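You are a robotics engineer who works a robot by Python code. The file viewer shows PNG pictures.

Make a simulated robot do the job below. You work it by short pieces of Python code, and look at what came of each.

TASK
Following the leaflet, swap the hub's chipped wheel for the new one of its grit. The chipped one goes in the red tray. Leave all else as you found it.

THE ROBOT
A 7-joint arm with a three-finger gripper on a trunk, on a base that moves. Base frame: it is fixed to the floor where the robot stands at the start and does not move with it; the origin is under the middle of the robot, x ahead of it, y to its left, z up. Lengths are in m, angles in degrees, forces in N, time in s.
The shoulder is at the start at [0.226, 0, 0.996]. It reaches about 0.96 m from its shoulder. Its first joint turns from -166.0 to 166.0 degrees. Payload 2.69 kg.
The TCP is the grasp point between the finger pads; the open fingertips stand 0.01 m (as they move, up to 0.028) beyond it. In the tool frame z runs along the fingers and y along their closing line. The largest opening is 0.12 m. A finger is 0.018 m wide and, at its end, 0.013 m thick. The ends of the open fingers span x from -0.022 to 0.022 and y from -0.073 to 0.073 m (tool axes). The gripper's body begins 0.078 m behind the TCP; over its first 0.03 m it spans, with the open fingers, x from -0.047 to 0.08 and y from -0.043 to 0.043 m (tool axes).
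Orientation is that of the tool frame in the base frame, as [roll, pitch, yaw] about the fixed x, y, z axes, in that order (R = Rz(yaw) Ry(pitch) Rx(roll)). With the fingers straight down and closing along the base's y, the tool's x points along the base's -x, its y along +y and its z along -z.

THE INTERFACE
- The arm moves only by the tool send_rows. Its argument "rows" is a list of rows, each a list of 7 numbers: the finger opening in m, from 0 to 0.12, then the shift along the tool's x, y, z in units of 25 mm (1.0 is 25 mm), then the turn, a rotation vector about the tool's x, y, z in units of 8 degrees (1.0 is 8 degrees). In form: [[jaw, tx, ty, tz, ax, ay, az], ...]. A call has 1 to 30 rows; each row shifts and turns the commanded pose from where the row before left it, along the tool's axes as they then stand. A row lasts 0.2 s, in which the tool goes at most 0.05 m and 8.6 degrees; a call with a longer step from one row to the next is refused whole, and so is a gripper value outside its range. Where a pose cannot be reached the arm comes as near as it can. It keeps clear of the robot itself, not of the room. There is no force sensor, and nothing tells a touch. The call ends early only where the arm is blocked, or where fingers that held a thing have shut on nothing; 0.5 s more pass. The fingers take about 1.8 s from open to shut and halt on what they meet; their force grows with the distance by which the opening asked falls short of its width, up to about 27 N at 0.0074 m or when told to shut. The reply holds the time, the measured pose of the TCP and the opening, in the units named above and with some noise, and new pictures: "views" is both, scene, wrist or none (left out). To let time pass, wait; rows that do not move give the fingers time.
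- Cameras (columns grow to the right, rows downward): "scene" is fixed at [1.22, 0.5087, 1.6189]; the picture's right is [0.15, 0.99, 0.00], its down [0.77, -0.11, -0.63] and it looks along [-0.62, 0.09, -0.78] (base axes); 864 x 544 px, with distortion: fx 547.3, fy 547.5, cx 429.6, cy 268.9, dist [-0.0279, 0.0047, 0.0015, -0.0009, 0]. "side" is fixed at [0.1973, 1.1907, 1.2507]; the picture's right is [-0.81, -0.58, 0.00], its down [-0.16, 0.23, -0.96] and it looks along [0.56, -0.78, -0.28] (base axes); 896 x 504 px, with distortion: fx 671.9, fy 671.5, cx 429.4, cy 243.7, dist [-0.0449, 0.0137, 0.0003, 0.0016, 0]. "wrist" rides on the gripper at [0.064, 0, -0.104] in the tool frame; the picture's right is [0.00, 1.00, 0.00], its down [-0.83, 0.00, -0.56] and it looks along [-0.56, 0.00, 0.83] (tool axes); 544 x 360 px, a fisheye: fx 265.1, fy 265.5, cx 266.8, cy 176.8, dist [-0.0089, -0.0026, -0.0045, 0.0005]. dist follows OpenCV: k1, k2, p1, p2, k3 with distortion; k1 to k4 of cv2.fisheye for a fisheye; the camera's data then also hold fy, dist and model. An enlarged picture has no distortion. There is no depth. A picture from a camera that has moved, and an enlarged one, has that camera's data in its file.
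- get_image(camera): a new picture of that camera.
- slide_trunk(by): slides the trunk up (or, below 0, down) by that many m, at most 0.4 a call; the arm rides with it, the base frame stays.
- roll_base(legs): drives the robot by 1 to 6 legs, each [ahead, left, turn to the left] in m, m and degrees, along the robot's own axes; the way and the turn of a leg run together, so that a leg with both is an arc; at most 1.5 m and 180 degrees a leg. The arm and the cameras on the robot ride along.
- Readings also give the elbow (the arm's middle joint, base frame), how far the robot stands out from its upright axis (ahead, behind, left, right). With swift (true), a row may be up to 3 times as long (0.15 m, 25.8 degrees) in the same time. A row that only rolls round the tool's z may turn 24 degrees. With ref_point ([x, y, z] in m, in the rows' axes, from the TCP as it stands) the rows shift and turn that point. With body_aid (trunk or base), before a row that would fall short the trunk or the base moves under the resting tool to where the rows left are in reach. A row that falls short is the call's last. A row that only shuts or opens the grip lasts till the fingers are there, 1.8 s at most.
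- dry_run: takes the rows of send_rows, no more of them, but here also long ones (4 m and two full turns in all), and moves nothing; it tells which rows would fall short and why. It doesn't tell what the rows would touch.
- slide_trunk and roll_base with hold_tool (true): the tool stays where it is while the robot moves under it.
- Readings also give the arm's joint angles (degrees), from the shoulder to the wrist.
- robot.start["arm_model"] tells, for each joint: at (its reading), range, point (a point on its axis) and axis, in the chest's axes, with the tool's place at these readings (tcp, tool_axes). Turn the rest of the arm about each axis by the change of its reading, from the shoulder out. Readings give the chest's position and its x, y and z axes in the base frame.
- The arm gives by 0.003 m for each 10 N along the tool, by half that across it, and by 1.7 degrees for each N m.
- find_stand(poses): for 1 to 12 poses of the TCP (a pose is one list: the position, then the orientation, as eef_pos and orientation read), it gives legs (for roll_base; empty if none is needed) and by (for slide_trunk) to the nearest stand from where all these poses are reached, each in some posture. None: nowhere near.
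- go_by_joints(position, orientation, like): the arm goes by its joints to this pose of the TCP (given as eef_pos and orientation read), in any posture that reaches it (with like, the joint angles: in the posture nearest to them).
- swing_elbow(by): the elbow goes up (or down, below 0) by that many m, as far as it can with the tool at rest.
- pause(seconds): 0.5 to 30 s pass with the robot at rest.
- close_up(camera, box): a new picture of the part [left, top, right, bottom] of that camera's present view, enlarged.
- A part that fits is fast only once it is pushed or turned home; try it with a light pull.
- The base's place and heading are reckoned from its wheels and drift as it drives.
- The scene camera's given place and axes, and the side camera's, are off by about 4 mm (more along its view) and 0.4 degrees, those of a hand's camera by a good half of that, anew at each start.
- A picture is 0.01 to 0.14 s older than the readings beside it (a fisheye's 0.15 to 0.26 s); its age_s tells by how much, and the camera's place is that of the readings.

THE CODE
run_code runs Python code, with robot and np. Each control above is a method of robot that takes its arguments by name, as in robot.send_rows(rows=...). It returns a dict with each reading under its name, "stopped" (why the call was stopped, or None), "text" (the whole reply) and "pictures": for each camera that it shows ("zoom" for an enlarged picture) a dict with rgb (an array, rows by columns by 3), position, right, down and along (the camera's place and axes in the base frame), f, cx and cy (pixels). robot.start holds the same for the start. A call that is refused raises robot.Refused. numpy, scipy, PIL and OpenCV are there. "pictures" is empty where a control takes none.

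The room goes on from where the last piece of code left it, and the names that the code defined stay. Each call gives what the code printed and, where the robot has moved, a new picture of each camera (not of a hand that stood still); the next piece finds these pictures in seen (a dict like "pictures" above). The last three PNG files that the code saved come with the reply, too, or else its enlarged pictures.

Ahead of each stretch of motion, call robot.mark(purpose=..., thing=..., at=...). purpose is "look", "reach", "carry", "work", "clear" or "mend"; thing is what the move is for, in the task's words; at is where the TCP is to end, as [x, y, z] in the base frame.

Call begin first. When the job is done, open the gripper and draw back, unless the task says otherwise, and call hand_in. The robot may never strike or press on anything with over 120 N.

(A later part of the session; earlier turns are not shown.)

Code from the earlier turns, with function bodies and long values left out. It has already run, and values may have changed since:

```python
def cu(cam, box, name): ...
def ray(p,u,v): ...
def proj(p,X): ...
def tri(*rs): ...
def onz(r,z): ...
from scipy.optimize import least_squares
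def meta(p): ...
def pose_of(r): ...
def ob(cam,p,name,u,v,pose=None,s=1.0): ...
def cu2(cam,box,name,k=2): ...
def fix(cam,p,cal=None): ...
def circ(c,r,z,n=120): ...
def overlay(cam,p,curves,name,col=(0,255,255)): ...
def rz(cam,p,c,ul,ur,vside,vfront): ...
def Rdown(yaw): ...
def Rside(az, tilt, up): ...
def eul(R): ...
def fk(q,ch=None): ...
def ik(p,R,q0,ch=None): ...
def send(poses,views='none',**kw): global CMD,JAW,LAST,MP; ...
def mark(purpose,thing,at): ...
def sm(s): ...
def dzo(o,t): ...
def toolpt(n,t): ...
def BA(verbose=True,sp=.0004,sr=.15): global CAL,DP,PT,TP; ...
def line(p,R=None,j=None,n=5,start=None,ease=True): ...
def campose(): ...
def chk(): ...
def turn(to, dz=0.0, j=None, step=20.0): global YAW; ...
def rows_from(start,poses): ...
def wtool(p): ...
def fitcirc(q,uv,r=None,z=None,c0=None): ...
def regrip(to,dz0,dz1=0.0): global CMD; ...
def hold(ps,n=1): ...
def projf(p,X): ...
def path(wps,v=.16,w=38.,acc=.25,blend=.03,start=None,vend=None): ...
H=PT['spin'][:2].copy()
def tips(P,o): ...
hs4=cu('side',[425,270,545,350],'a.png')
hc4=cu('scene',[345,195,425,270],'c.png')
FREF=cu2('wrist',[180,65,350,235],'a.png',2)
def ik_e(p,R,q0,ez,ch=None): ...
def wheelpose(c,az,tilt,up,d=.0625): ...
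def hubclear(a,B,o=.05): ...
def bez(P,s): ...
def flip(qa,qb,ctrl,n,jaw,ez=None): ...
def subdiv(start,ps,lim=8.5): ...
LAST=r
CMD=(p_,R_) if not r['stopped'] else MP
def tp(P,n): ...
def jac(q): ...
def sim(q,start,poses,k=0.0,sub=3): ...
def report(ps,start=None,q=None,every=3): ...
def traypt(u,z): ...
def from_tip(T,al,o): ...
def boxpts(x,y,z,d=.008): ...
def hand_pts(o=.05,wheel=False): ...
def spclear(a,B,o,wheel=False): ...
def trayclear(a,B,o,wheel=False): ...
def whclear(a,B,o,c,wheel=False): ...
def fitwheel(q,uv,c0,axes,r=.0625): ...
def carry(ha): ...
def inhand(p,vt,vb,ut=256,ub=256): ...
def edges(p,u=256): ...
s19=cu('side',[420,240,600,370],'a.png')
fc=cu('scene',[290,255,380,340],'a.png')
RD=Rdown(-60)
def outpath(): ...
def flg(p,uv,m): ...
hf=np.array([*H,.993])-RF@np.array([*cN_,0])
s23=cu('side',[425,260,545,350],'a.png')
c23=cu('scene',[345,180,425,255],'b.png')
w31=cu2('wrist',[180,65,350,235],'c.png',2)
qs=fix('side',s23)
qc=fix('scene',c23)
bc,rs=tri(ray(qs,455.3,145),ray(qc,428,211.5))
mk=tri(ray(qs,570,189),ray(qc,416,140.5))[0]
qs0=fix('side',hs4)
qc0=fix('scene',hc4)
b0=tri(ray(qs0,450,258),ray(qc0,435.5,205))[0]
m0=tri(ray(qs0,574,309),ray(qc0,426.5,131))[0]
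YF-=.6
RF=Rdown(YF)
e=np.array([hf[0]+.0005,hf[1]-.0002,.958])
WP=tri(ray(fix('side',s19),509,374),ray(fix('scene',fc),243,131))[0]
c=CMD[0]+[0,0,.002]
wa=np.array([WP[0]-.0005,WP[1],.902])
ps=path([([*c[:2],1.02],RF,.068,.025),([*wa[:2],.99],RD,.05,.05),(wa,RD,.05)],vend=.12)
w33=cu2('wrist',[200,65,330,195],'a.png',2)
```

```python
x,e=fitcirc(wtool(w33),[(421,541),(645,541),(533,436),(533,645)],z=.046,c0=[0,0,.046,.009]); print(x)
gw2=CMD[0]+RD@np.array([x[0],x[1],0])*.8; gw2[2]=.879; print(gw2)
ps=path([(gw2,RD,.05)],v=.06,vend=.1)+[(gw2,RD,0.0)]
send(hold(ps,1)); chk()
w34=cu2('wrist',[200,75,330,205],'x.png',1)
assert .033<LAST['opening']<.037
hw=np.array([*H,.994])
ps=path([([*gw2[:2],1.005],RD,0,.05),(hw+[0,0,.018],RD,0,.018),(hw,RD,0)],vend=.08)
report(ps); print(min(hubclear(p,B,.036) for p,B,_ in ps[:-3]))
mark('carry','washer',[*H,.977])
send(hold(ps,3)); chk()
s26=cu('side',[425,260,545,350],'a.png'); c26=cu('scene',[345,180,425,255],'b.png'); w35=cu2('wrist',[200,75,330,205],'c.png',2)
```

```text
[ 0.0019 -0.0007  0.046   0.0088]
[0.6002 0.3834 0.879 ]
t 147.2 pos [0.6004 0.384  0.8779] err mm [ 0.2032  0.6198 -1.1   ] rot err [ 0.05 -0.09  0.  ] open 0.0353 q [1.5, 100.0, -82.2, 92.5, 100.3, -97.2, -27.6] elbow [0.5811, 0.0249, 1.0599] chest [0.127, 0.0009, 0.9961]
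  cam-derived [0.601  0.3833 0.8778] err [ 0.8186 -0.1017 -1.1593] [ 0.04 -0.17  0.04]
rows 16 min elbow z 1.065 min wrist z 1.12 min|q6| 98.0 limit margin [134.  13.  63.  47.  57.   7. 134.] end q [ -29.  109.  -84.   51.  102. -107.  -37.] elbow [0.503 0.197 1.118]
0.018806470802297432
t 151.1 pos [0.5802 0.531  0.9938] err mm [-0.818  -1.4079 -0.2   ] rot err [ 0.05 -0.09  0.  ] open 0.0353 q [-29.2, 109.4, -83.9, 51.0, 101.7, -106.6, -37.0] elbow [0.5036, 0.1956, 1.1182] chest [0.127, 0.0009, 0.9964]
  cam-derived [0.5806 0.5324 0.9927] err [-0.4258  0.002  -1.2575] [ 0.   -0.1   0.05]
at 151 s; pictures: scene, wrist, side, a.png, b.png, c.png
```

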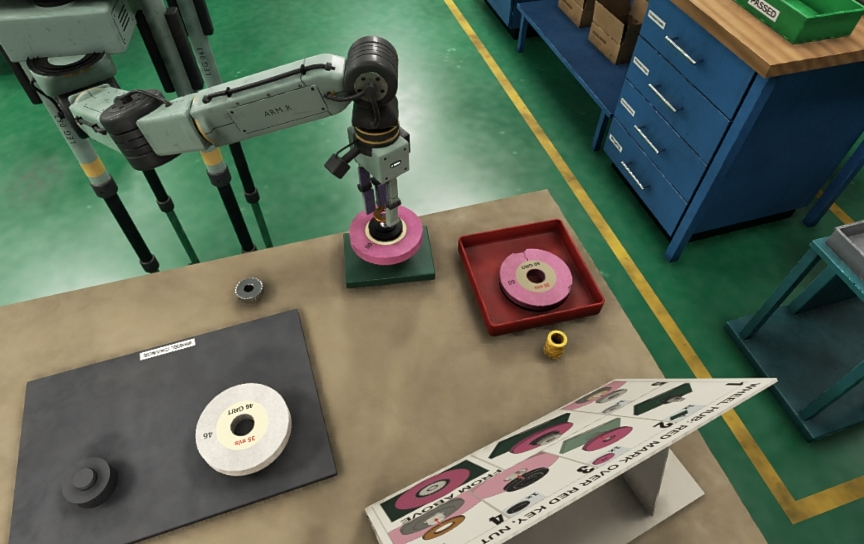

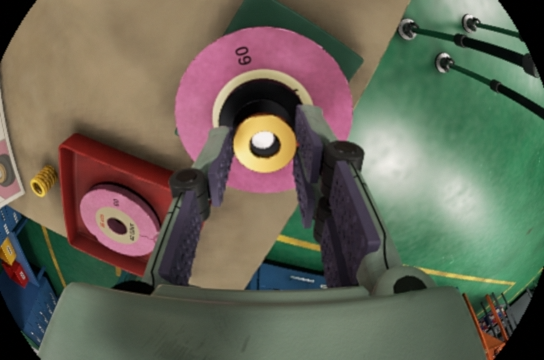

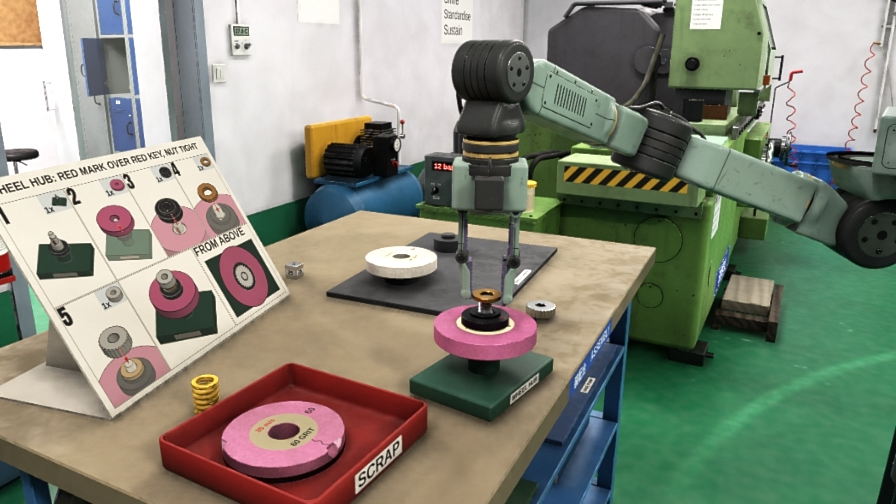

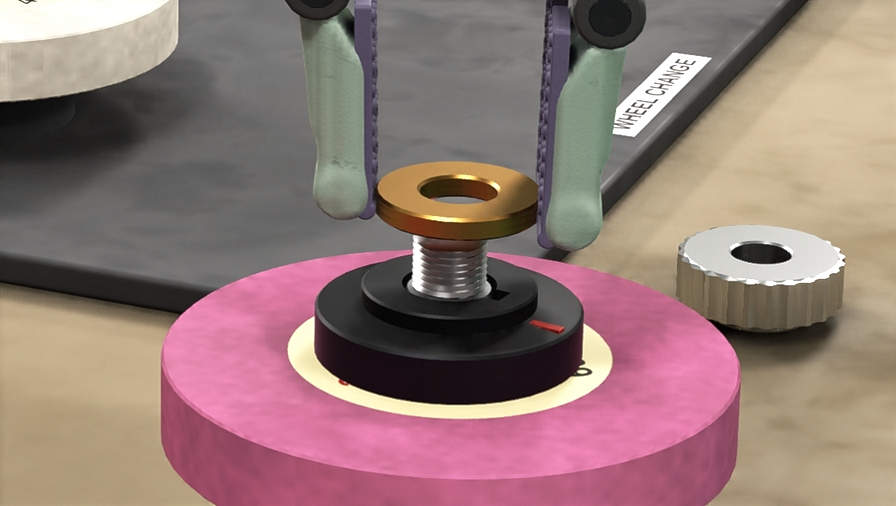

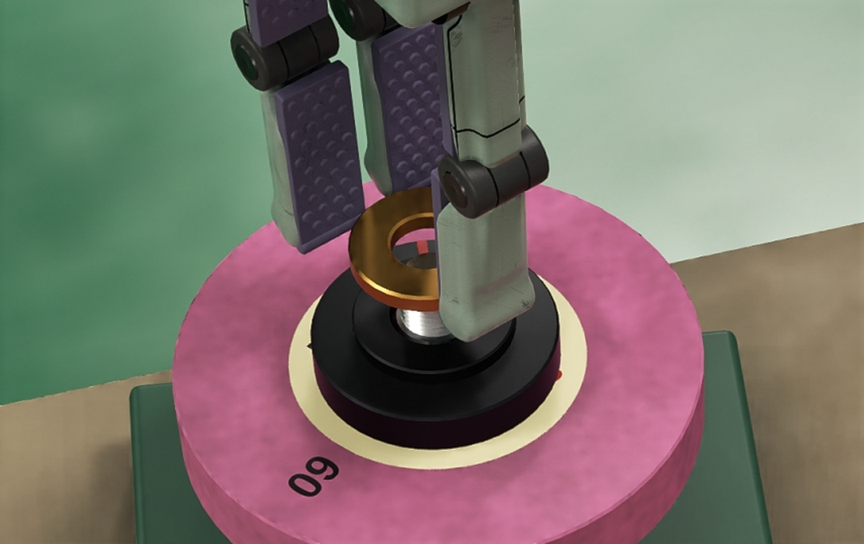

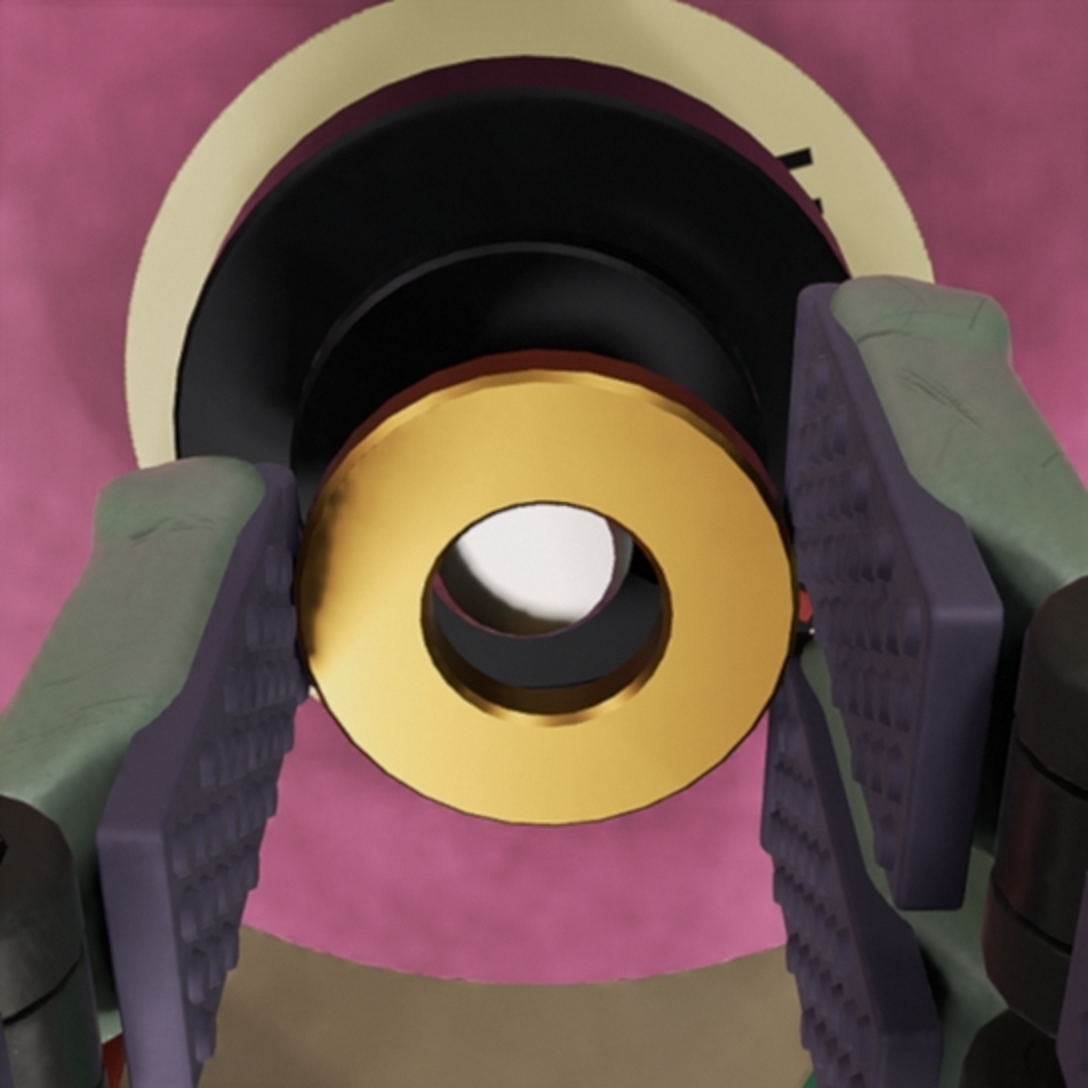

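```python
qs=fix('side',s26);qc=fix('scene',c26)
xs,e=fitcirc(qc,[(348.5,247),(425,187),(425,301)],z=.9710,r=.0178,c0=[*H,.971,.018]); print('scene',(xs[:2]-H)*1e3,e)
bc,rs=tri(ray(qs,459,187),ray(qc,*proj(qc,[*xs[:2],.9716])[0])); print(bc,rs,(bc[:2]-H)*1e3)
xw,e=fitcirc(wtool(w35),[(420,610),(673,610),(546,501),(546,726)],z=.0222,c0=[0,0,.022,.009])
xp,e=fitcirc(wtool(w35),[(616,550),(528,634),(590,610),(466,610)],z=.0326,r=.0066,c0=[0,0,.032,.009]); print(xw,xp,e,'wrist',(RD@np.array([*(xw[:2]-xp[:2]),0]))[:2]*1e3)
off=((bc[:2]-H)+(RD@np.array([*(xw[:2]-xp[:2]),0]))[:2])/2
hw2=np.array([*(CMD[0][:2]-off*.85),.9905])
send(hold(line(hw2,n=2),3)); chk()
s27=cu('side',[425,260,545,350],'a.png'); w36=cu2('wrist',[200,75,330,205],'c.png',2)
```

```text
scene [ 0.3922 -0.426 ] 0.22936795410008481
[0.5799 0.5319 0.9704] [np.float64(0.00033506701121306616), np.float64(0.00033506701121335786)] [-1.1577 -0.5446]
[0.     0.0004 0.0222 0.0087] [-0.0001 -0.001   0.0326  0.0066] 0.09130005995991626 wrist [-1.2238 -0.8008]
t 152.2 pos [0.5813 0.5325 0.9922] err mm [-0.7301 -0.4797  1.7   ] rot err [ 0.05 -0.09  0.  ] open 0.0353 q [-29.3, 109.2, -84.0, 50.8, 101.5, -106.5, -37.2] elbow [0.5052, 0.1959, 1.1151] chest [0.127, 0.0009, 0.9964]
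  cam-derived [0.5808 0.5331 0.9908] err [-1.2612  0.1554  0.332 ] [ 0.02 -0.16  0.07]
at 152 s; pictures: scene, wrist, side, a.png, c.png
```

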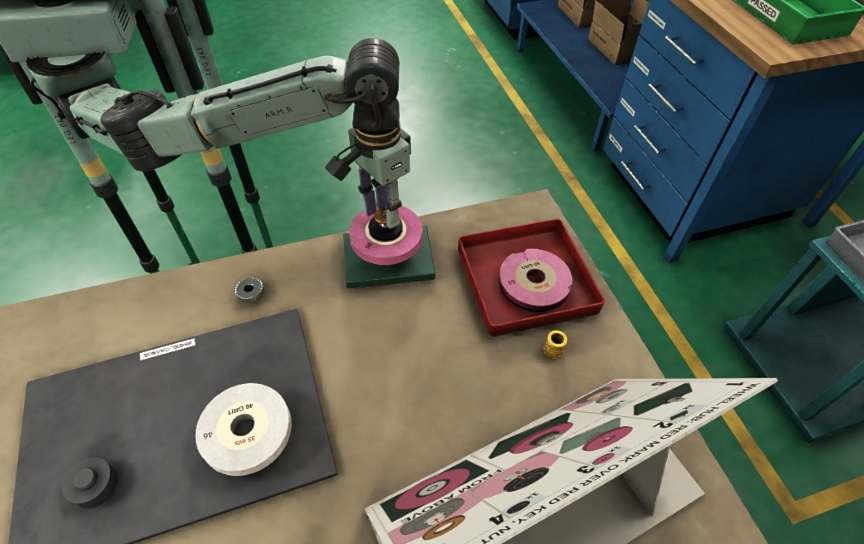

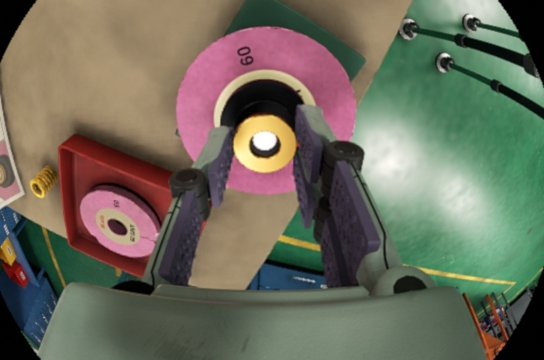

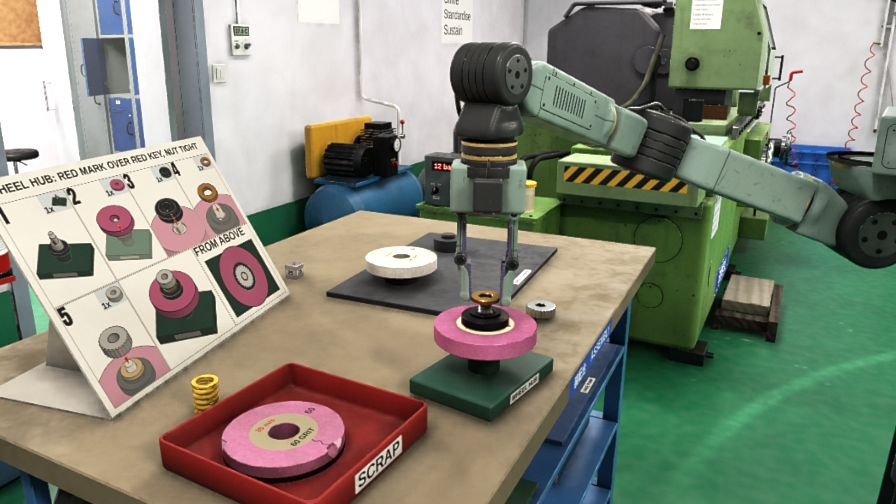

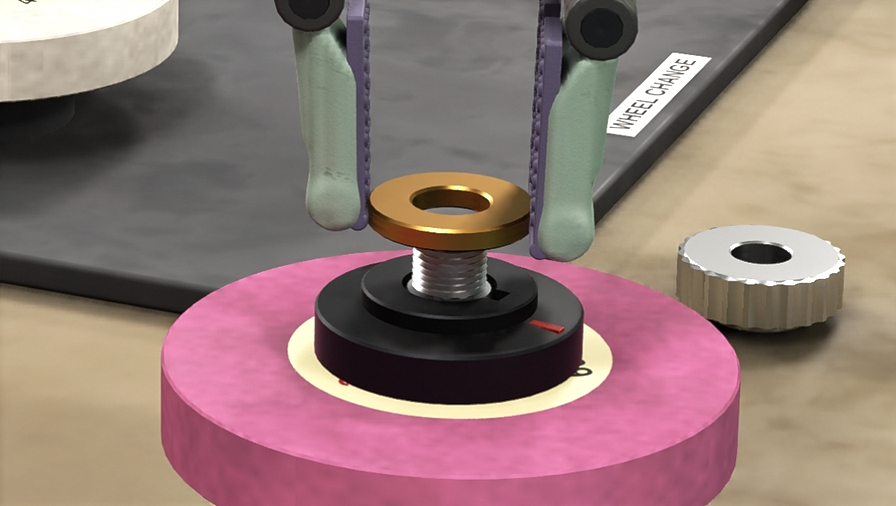

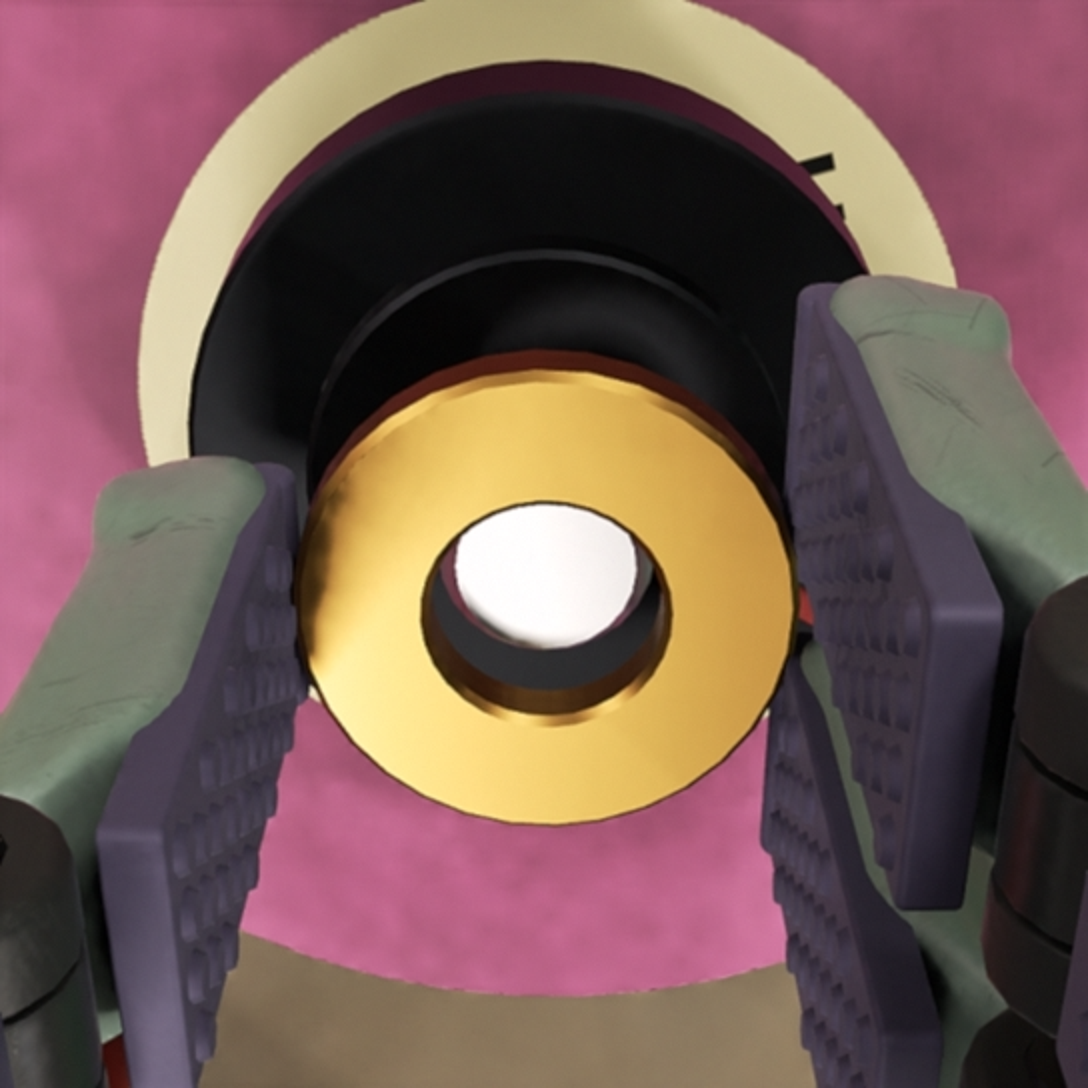

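```python
e=np.array([*hw2[:2],.9758])
send(hold(path([(e,RD,0)],v=.02,acc=.08,vend=.08),2)); chk()
s28=cu('side',[425,270,545,350],'a.png'); w37=cu2('wrist',[200,75,330,205],'c.png',1)
```

```text
t 153.7 pos [0.5813 0.5322 0.9759] err mm [-0.7301 -0.7797  0.1   ] rot err [ 0.05 -0.09  0.  ] open 0.0353 q [-28.3, 107.9, -83.8, 53.1, 100.9, -105.4, -36.2] elbow [0.511, 0.1911, 1.1089] chest [0.1269, 0.0008, 0.9965]
  cam-derived [0.582  0.532  0.9769] err [-0.0687 -0.9664  1.1449] [ 0.04 -0.16 -0.02]
at 154 s; pictures: scene, wrist, side, a.png, c.png
```

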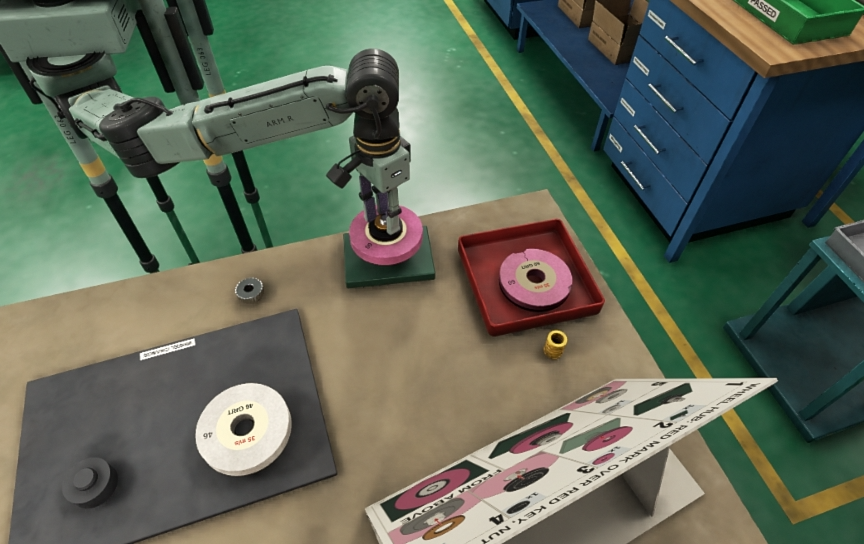

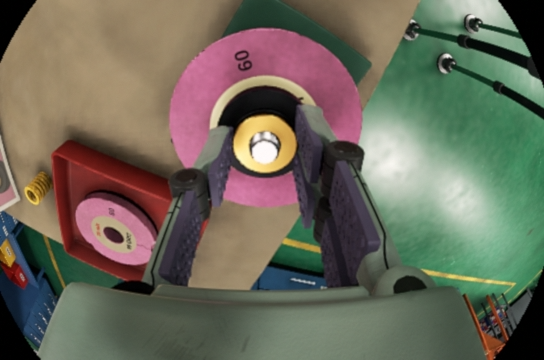

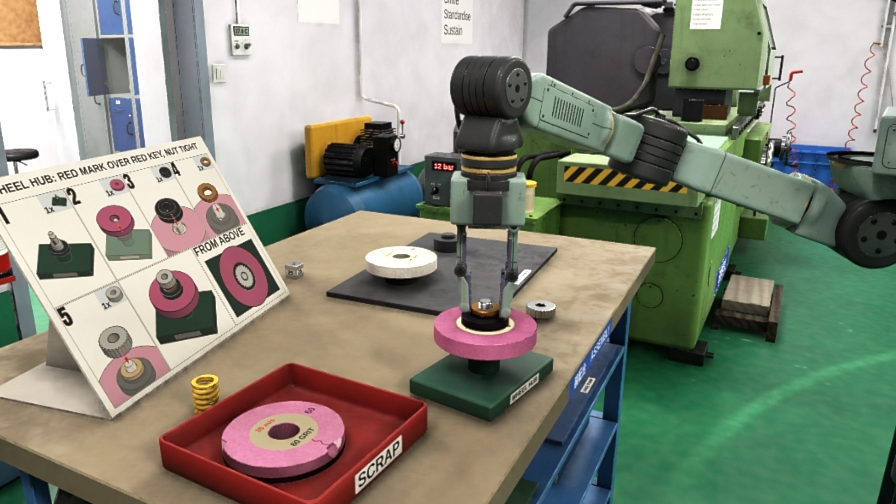

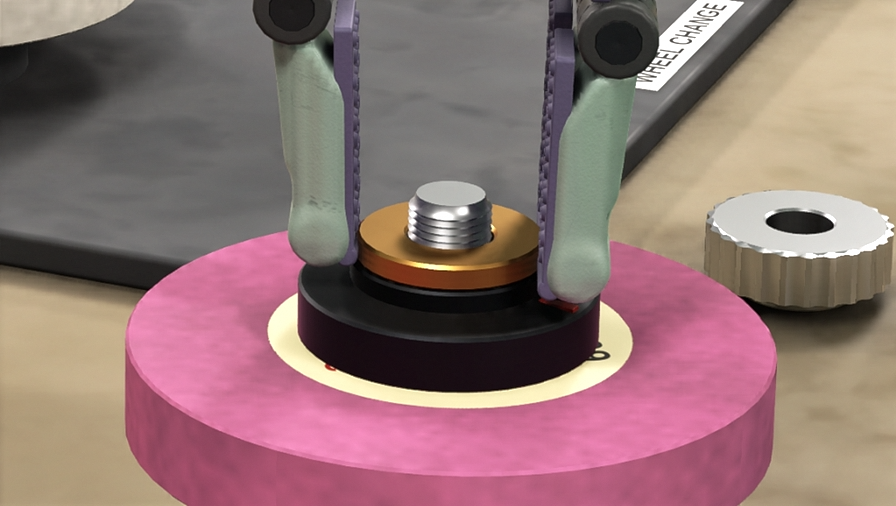

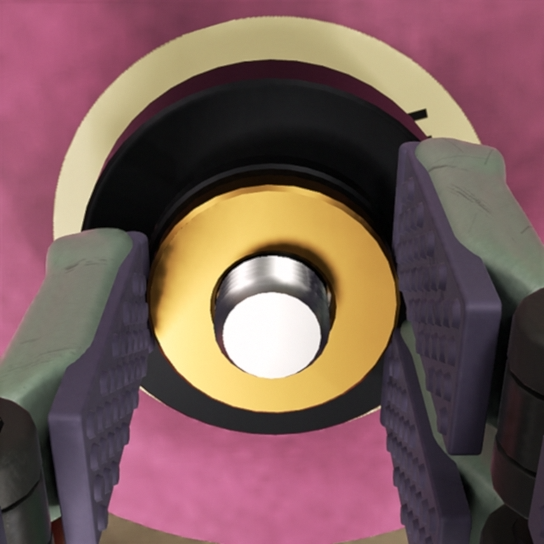

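```python
c=CMD[0].copy()
mark('clear','washer',c+[0,0,.04])
send([(c,RD,.048)])
NP_=PT['nutP']; RNn=Rdown(5); na=np.array([*NP_[:2],.908])
ps=path([([*c[:2],1.02],Rdown(-56),.06,.025),([*na[:2],.985],Rdown(-2),.06,.06),(na,RNn,.06)],vend=.12)
report(ps); print([round(float(hubclear(p,B,j)),3) for p,B,j in ps])
mark('reach','nut',[*na[:2],.880])
send(hold(ps,3)); chk()
w38=cu2('wrist',[200,65,330,195],'a.png',2); s29=cu('side',[425,270,545,350],'b.png')
```

```text
t 154.5 pos [0.5821 0.5328 0.9757] err mm [ 0.0699 -0.1797 -0.1   ] rot err [ 0.05 -0.09  0.  ] open 0.0478 q [-28.2, 107.8, -83.8, 53.3, 100.9, -105.3, -36.1] elbow [0.5098, 0.1922, 1.1072] chest [0.127, 0.0009, 0.9964]
rows 17 min elbow z 1.043 min wrist z 1.143 min|q6| 105.0 limit margin [134.  13.  63.  46.  59.   6.  76.] end q [  14.   96.  -73.  101.   99. -105.  -96.] elbow [ 0.581 -0.054  1.043]
[0.019, 0.021, 0.032, 0.032, 0.038, 0.05, 0.05, 0.063, 0.085, 0.107, 0.122, 0.132, 0.133, 0.132, 0.131, 0.131, 0.131]
t 158.6 pos [0.6234 0.2905 0.9083] err mm [ 0.0961 -0.4665  0.3   ] rot err [ 0.01 -0.1  -0.1 ] open 0.0601 q [15.8, 102.1, -78.0, 100.6, 104.3, -99.2, -97.6] elbow [0.574, -0.0617, 1.0783] chest [0.1253, -0.0002, 0.9941]
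  cam-derived [0.6241 0.2913 0.9079] err [ 0.8088  0.3187 -0.1051] [ 0.18  0.01 -0.06]
at 159 s; pictures: scene, wrist, side, a.png, b.png
```

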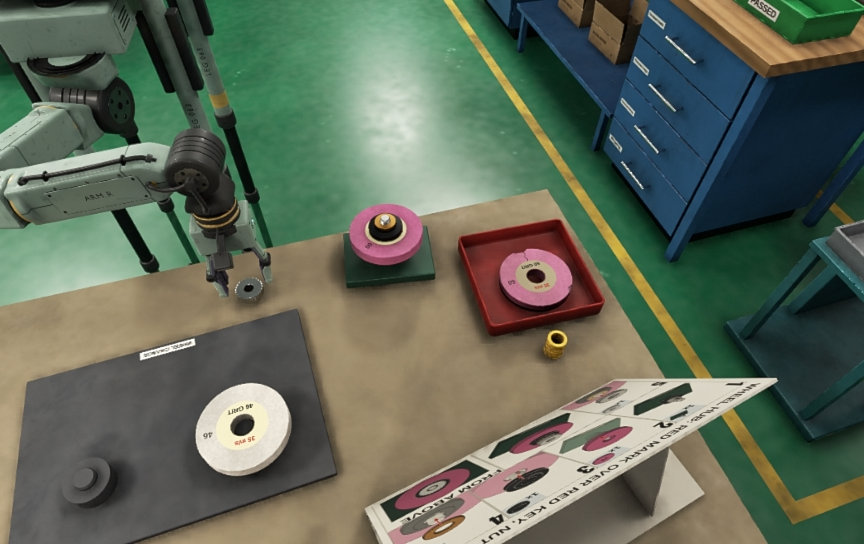

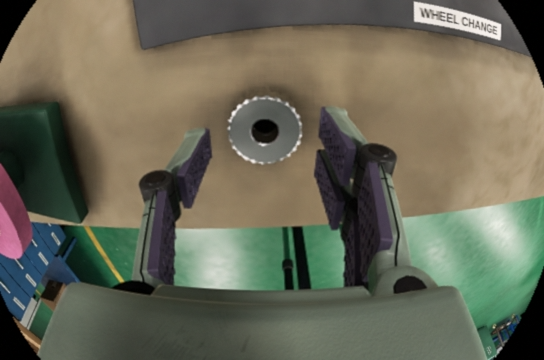

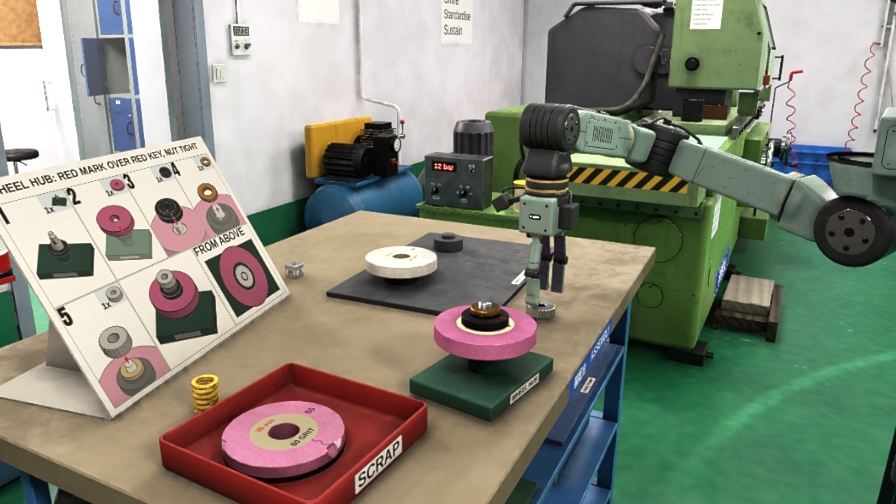

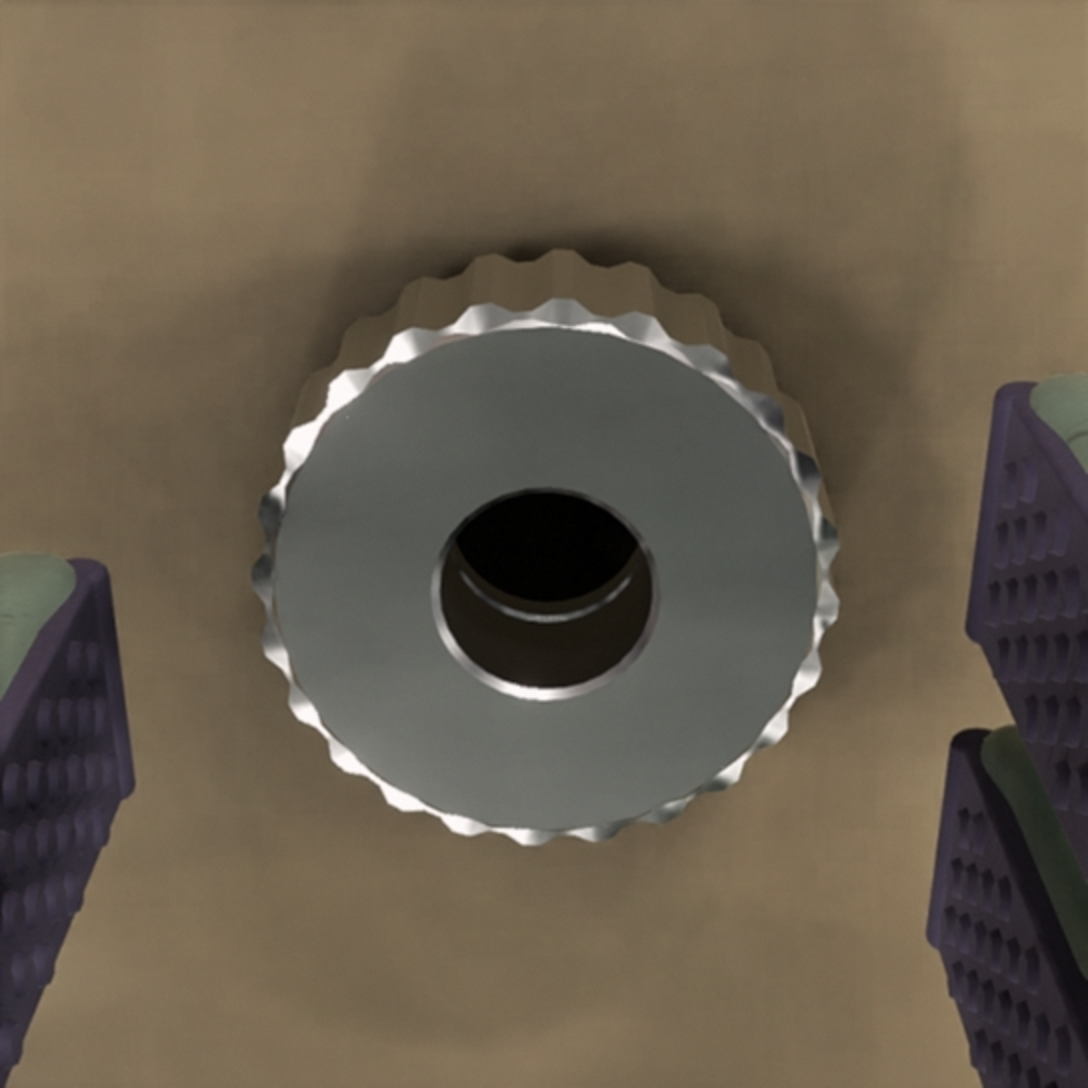

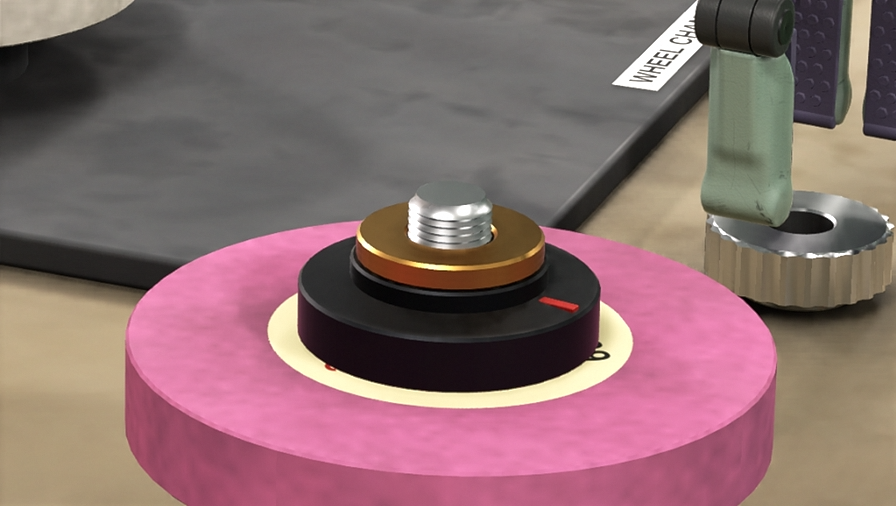

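```python
x,e=fitcirc(wtool(w38),[(431,594),(662,594),(546,487),(546,701)],z=.040,c0=[0,0,.04,.009]); print(x)
gn3=CMD[0]+RNn@np.array([x[0],x[1],0])*.8; gn3[2]=.8802; print(gn3)
ps=path([(gn3,RNn,.06)],v=.07,vend=.1)+[(gn3,RNn,0.0)]
send(hold(ps,1)); chk()
assert .043<LAST['opening']<.047
YAW=62; RH=Rdown(YAW); hn=np.array([H[0]+.0007,H[1]+.0004,.9945])
ps=path([([*gn3[:2],1.0],Rdown(14),0,.07),(hn+[0,0,.018],RH,0,.018),(hn,RH,0)],vend=.08)
report(ps); print(min(hubclear(p,B,.046) for p,B,_ in ps[:-3]))
t=robot.dry_run(rows=rows_from(CMD,ps))['text']; print(t); assert t=='every row is in reach'
mark('carry','nut',[*H,.989])
send(hold(ps,3)); chk()
s30=cu('side',[425,260,545,350],'a.png'); c30=cu('scene',[345,180,425,255],'b.png'); w39=cu2('wrist',[200,75,330,205],'c.png',2)
```

```text
[-0.      0.0004  0.04    0.0089]
[0.6233 0.2906 0.8802]
t 160.9 pos [0.6234 0.2913 0.8807] err mm [0.0813 0.6734 0.5   ] rot err [ 0.01 -0.1  -0.1 ] open 0.0448 q [16.1, 100.5, -80.6, 102.2, 102.3, -96.8, -97.1] elbow [0.5722, -0.0639, 1.0616] chest [0.1253, -0.0002, 0.9942]
  cam-derived [0.6222 0.2914 0.8804] err [-1.0697  0.7539  0.1729] [ 0.16 -0.01 -0.09]
rows 19 min elbow z 1.068 min wrist z 1.121 min|q6| 97.0 limit margin [134.  14.  65.  45.  55.   6.  12.] end q [ -30.  108.  -82.   50.   99. -108. -159.] elbow [0.504 0.199 1.113]
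0.021505216671003004
every row is in reach
t 165.4 pos [0.5824 0.5337 0.9955] err mm [0.682  0.8921 1.    ] rot err [ 0.22 -0.01  0.1 ] open 0.0448 q [-29.9, 108.3, -81.5, 49.8, 99.1, -107.9, -159.5] elbow [0.5055, 0.2001, 1.1153] chest [0.1265, 0.001, 0.9947]
  cam-derived [0.5823 0.5327 0.9956] err [ 0.6276 -0.1033  1.1331] [ 0.28  0.02 -0.07]
at 165 s; pictures: scene, wrist, side, a.png, b.png, c.png
```

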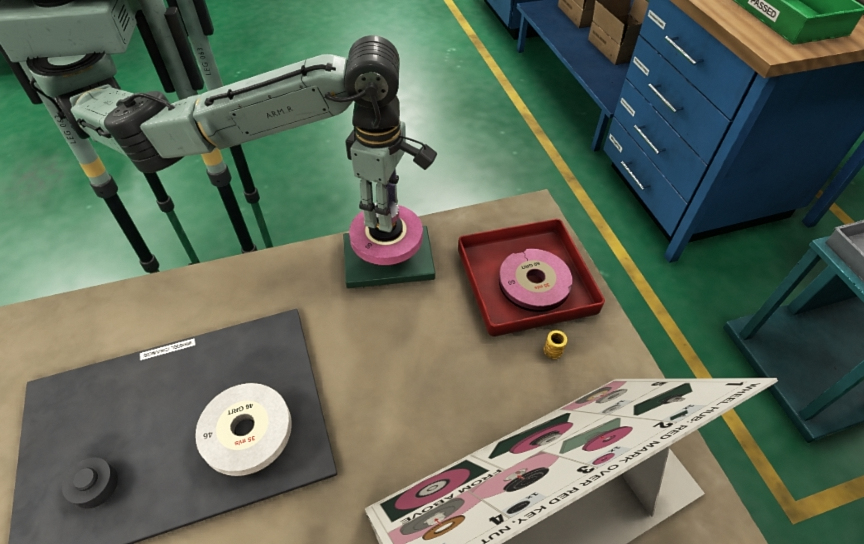

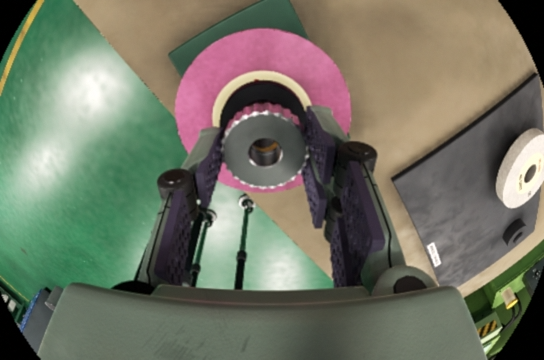

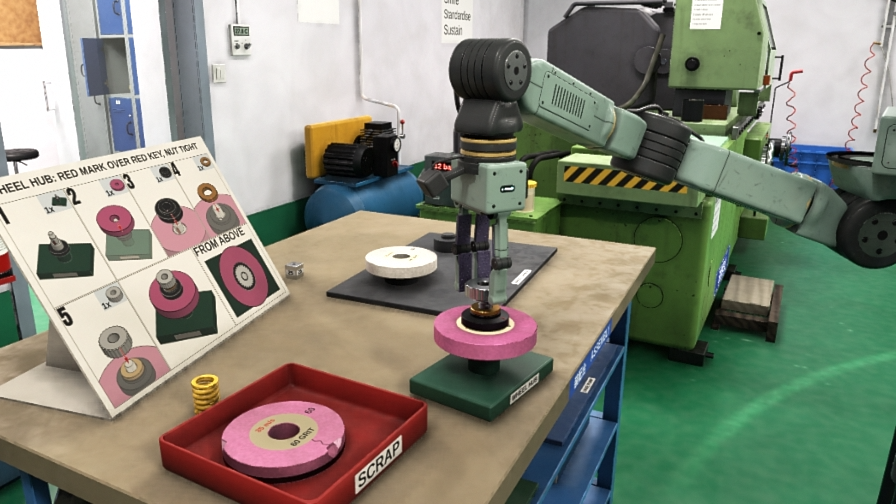

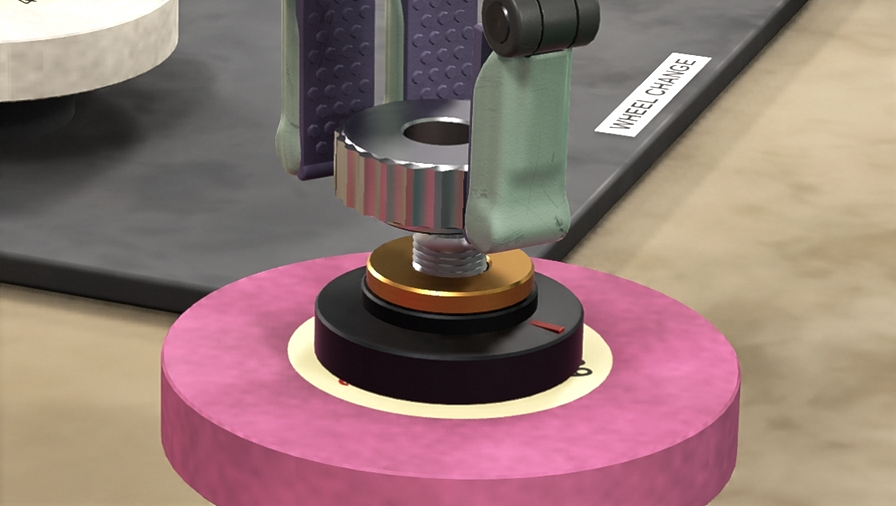

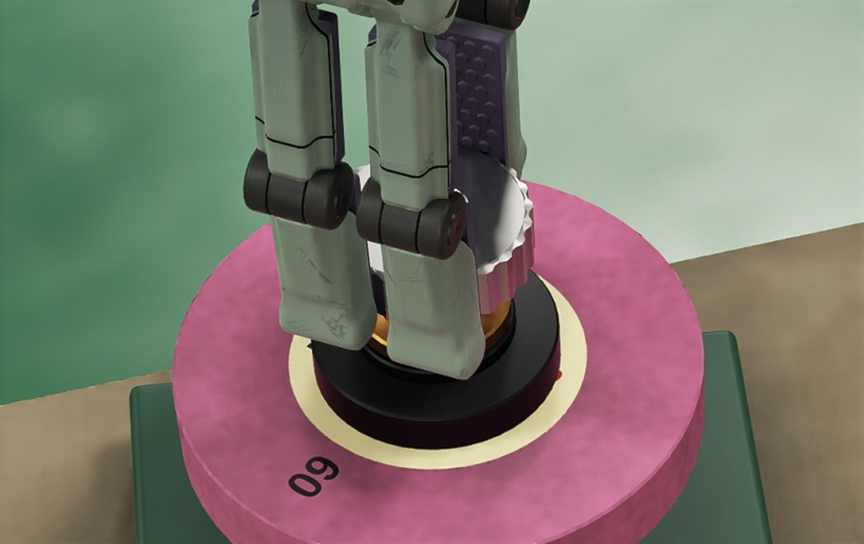

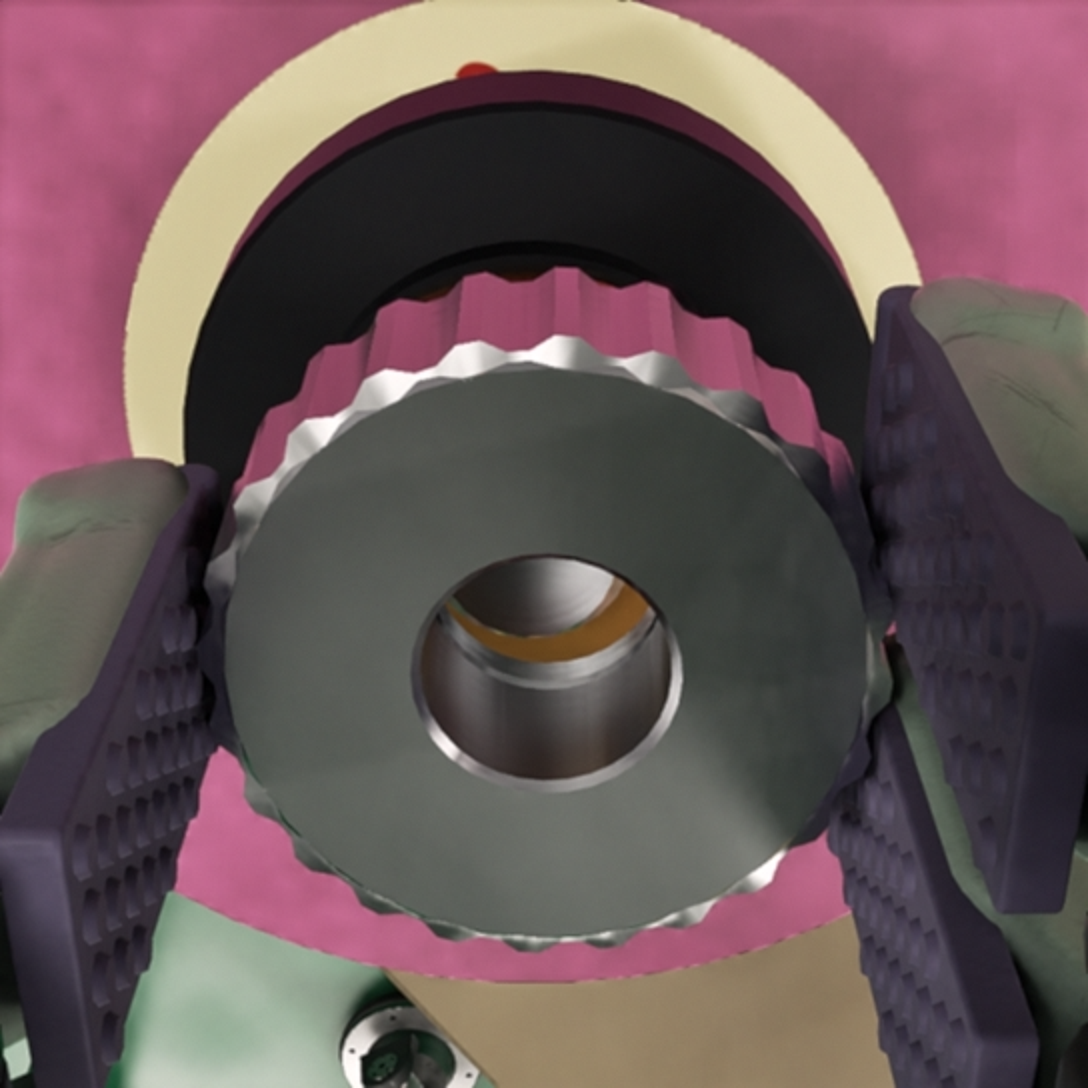

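```python
xn,e=fitcirc(wtool(w39),[(411,675),(684,675),(547,554),(547,792)],z=.0122,c0=[0,0,.012,.009]); print(xn,e)
xp,e=fitcirc(wtool(w39),[(614,578),(532,636),(460,602)],z=.0343,r=.0066,c0=[0,0,.032,.009]); print(xp,e)
offw=(RH@np.array([*(xn[:2]-xp[:2]),0]))[:2]; print('wrist',offw*1e3)
qs=fix('side',s30); qc=fix('scene',c30)
def f(c):
    a=proj(qs,circ(c,.023,.982,400))[:,0].min()-335; b=proj(qc,circ(c,.023,.982,400))[:,0].max()-533
    return [a,b]
cc=least_squares(f,H,x_scale=1e-3).x; print('fixed cams',(cc-H)*1e3)
off=(offw+cc-H)/2
hn2=np.array([*(CMD[0][:2]-off*.75),.9915])
send(hold(line(hn2,n=2),3)); chk()
s31=cu('side',[425,270,545,350],'a.png'); w40=cu2('wrist',[200,75,330,205],'c.png',2); c31=cu('scene',[345,180,425,255],'b.png')
```

```text
[0.0008 0.0005 0.0122 0.0088] 0.04319890649204412
[-0.0011 -0.0008  0.0343  0.0066] 0.09274981375087706
wrist [2.0519 1.0829]
fixed cams [1.8345 0.734 ]
t 166.5 pos [0.5802 0.5328 0.9907] err mm [-0.0606  0.6734 -0.8   ] rot err [ 0.22 -0.01  0.1 ] open 0.0448 q [-29.4, 108.0, -81.3, 51.1, 99.1, -107.6, -158.7] elbow [0.5083, 0.1988, 1.1126] chest [0.1265, 0.001, 0.9947]
  cam-derived [0.5808 0.5335 0.9916] err [0.5757 1.3795 0.0889] [ 0.23  0.03 -0.07]
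at 167 s; pictures: scene, wrist, side, a.png, c.png, b.png
```

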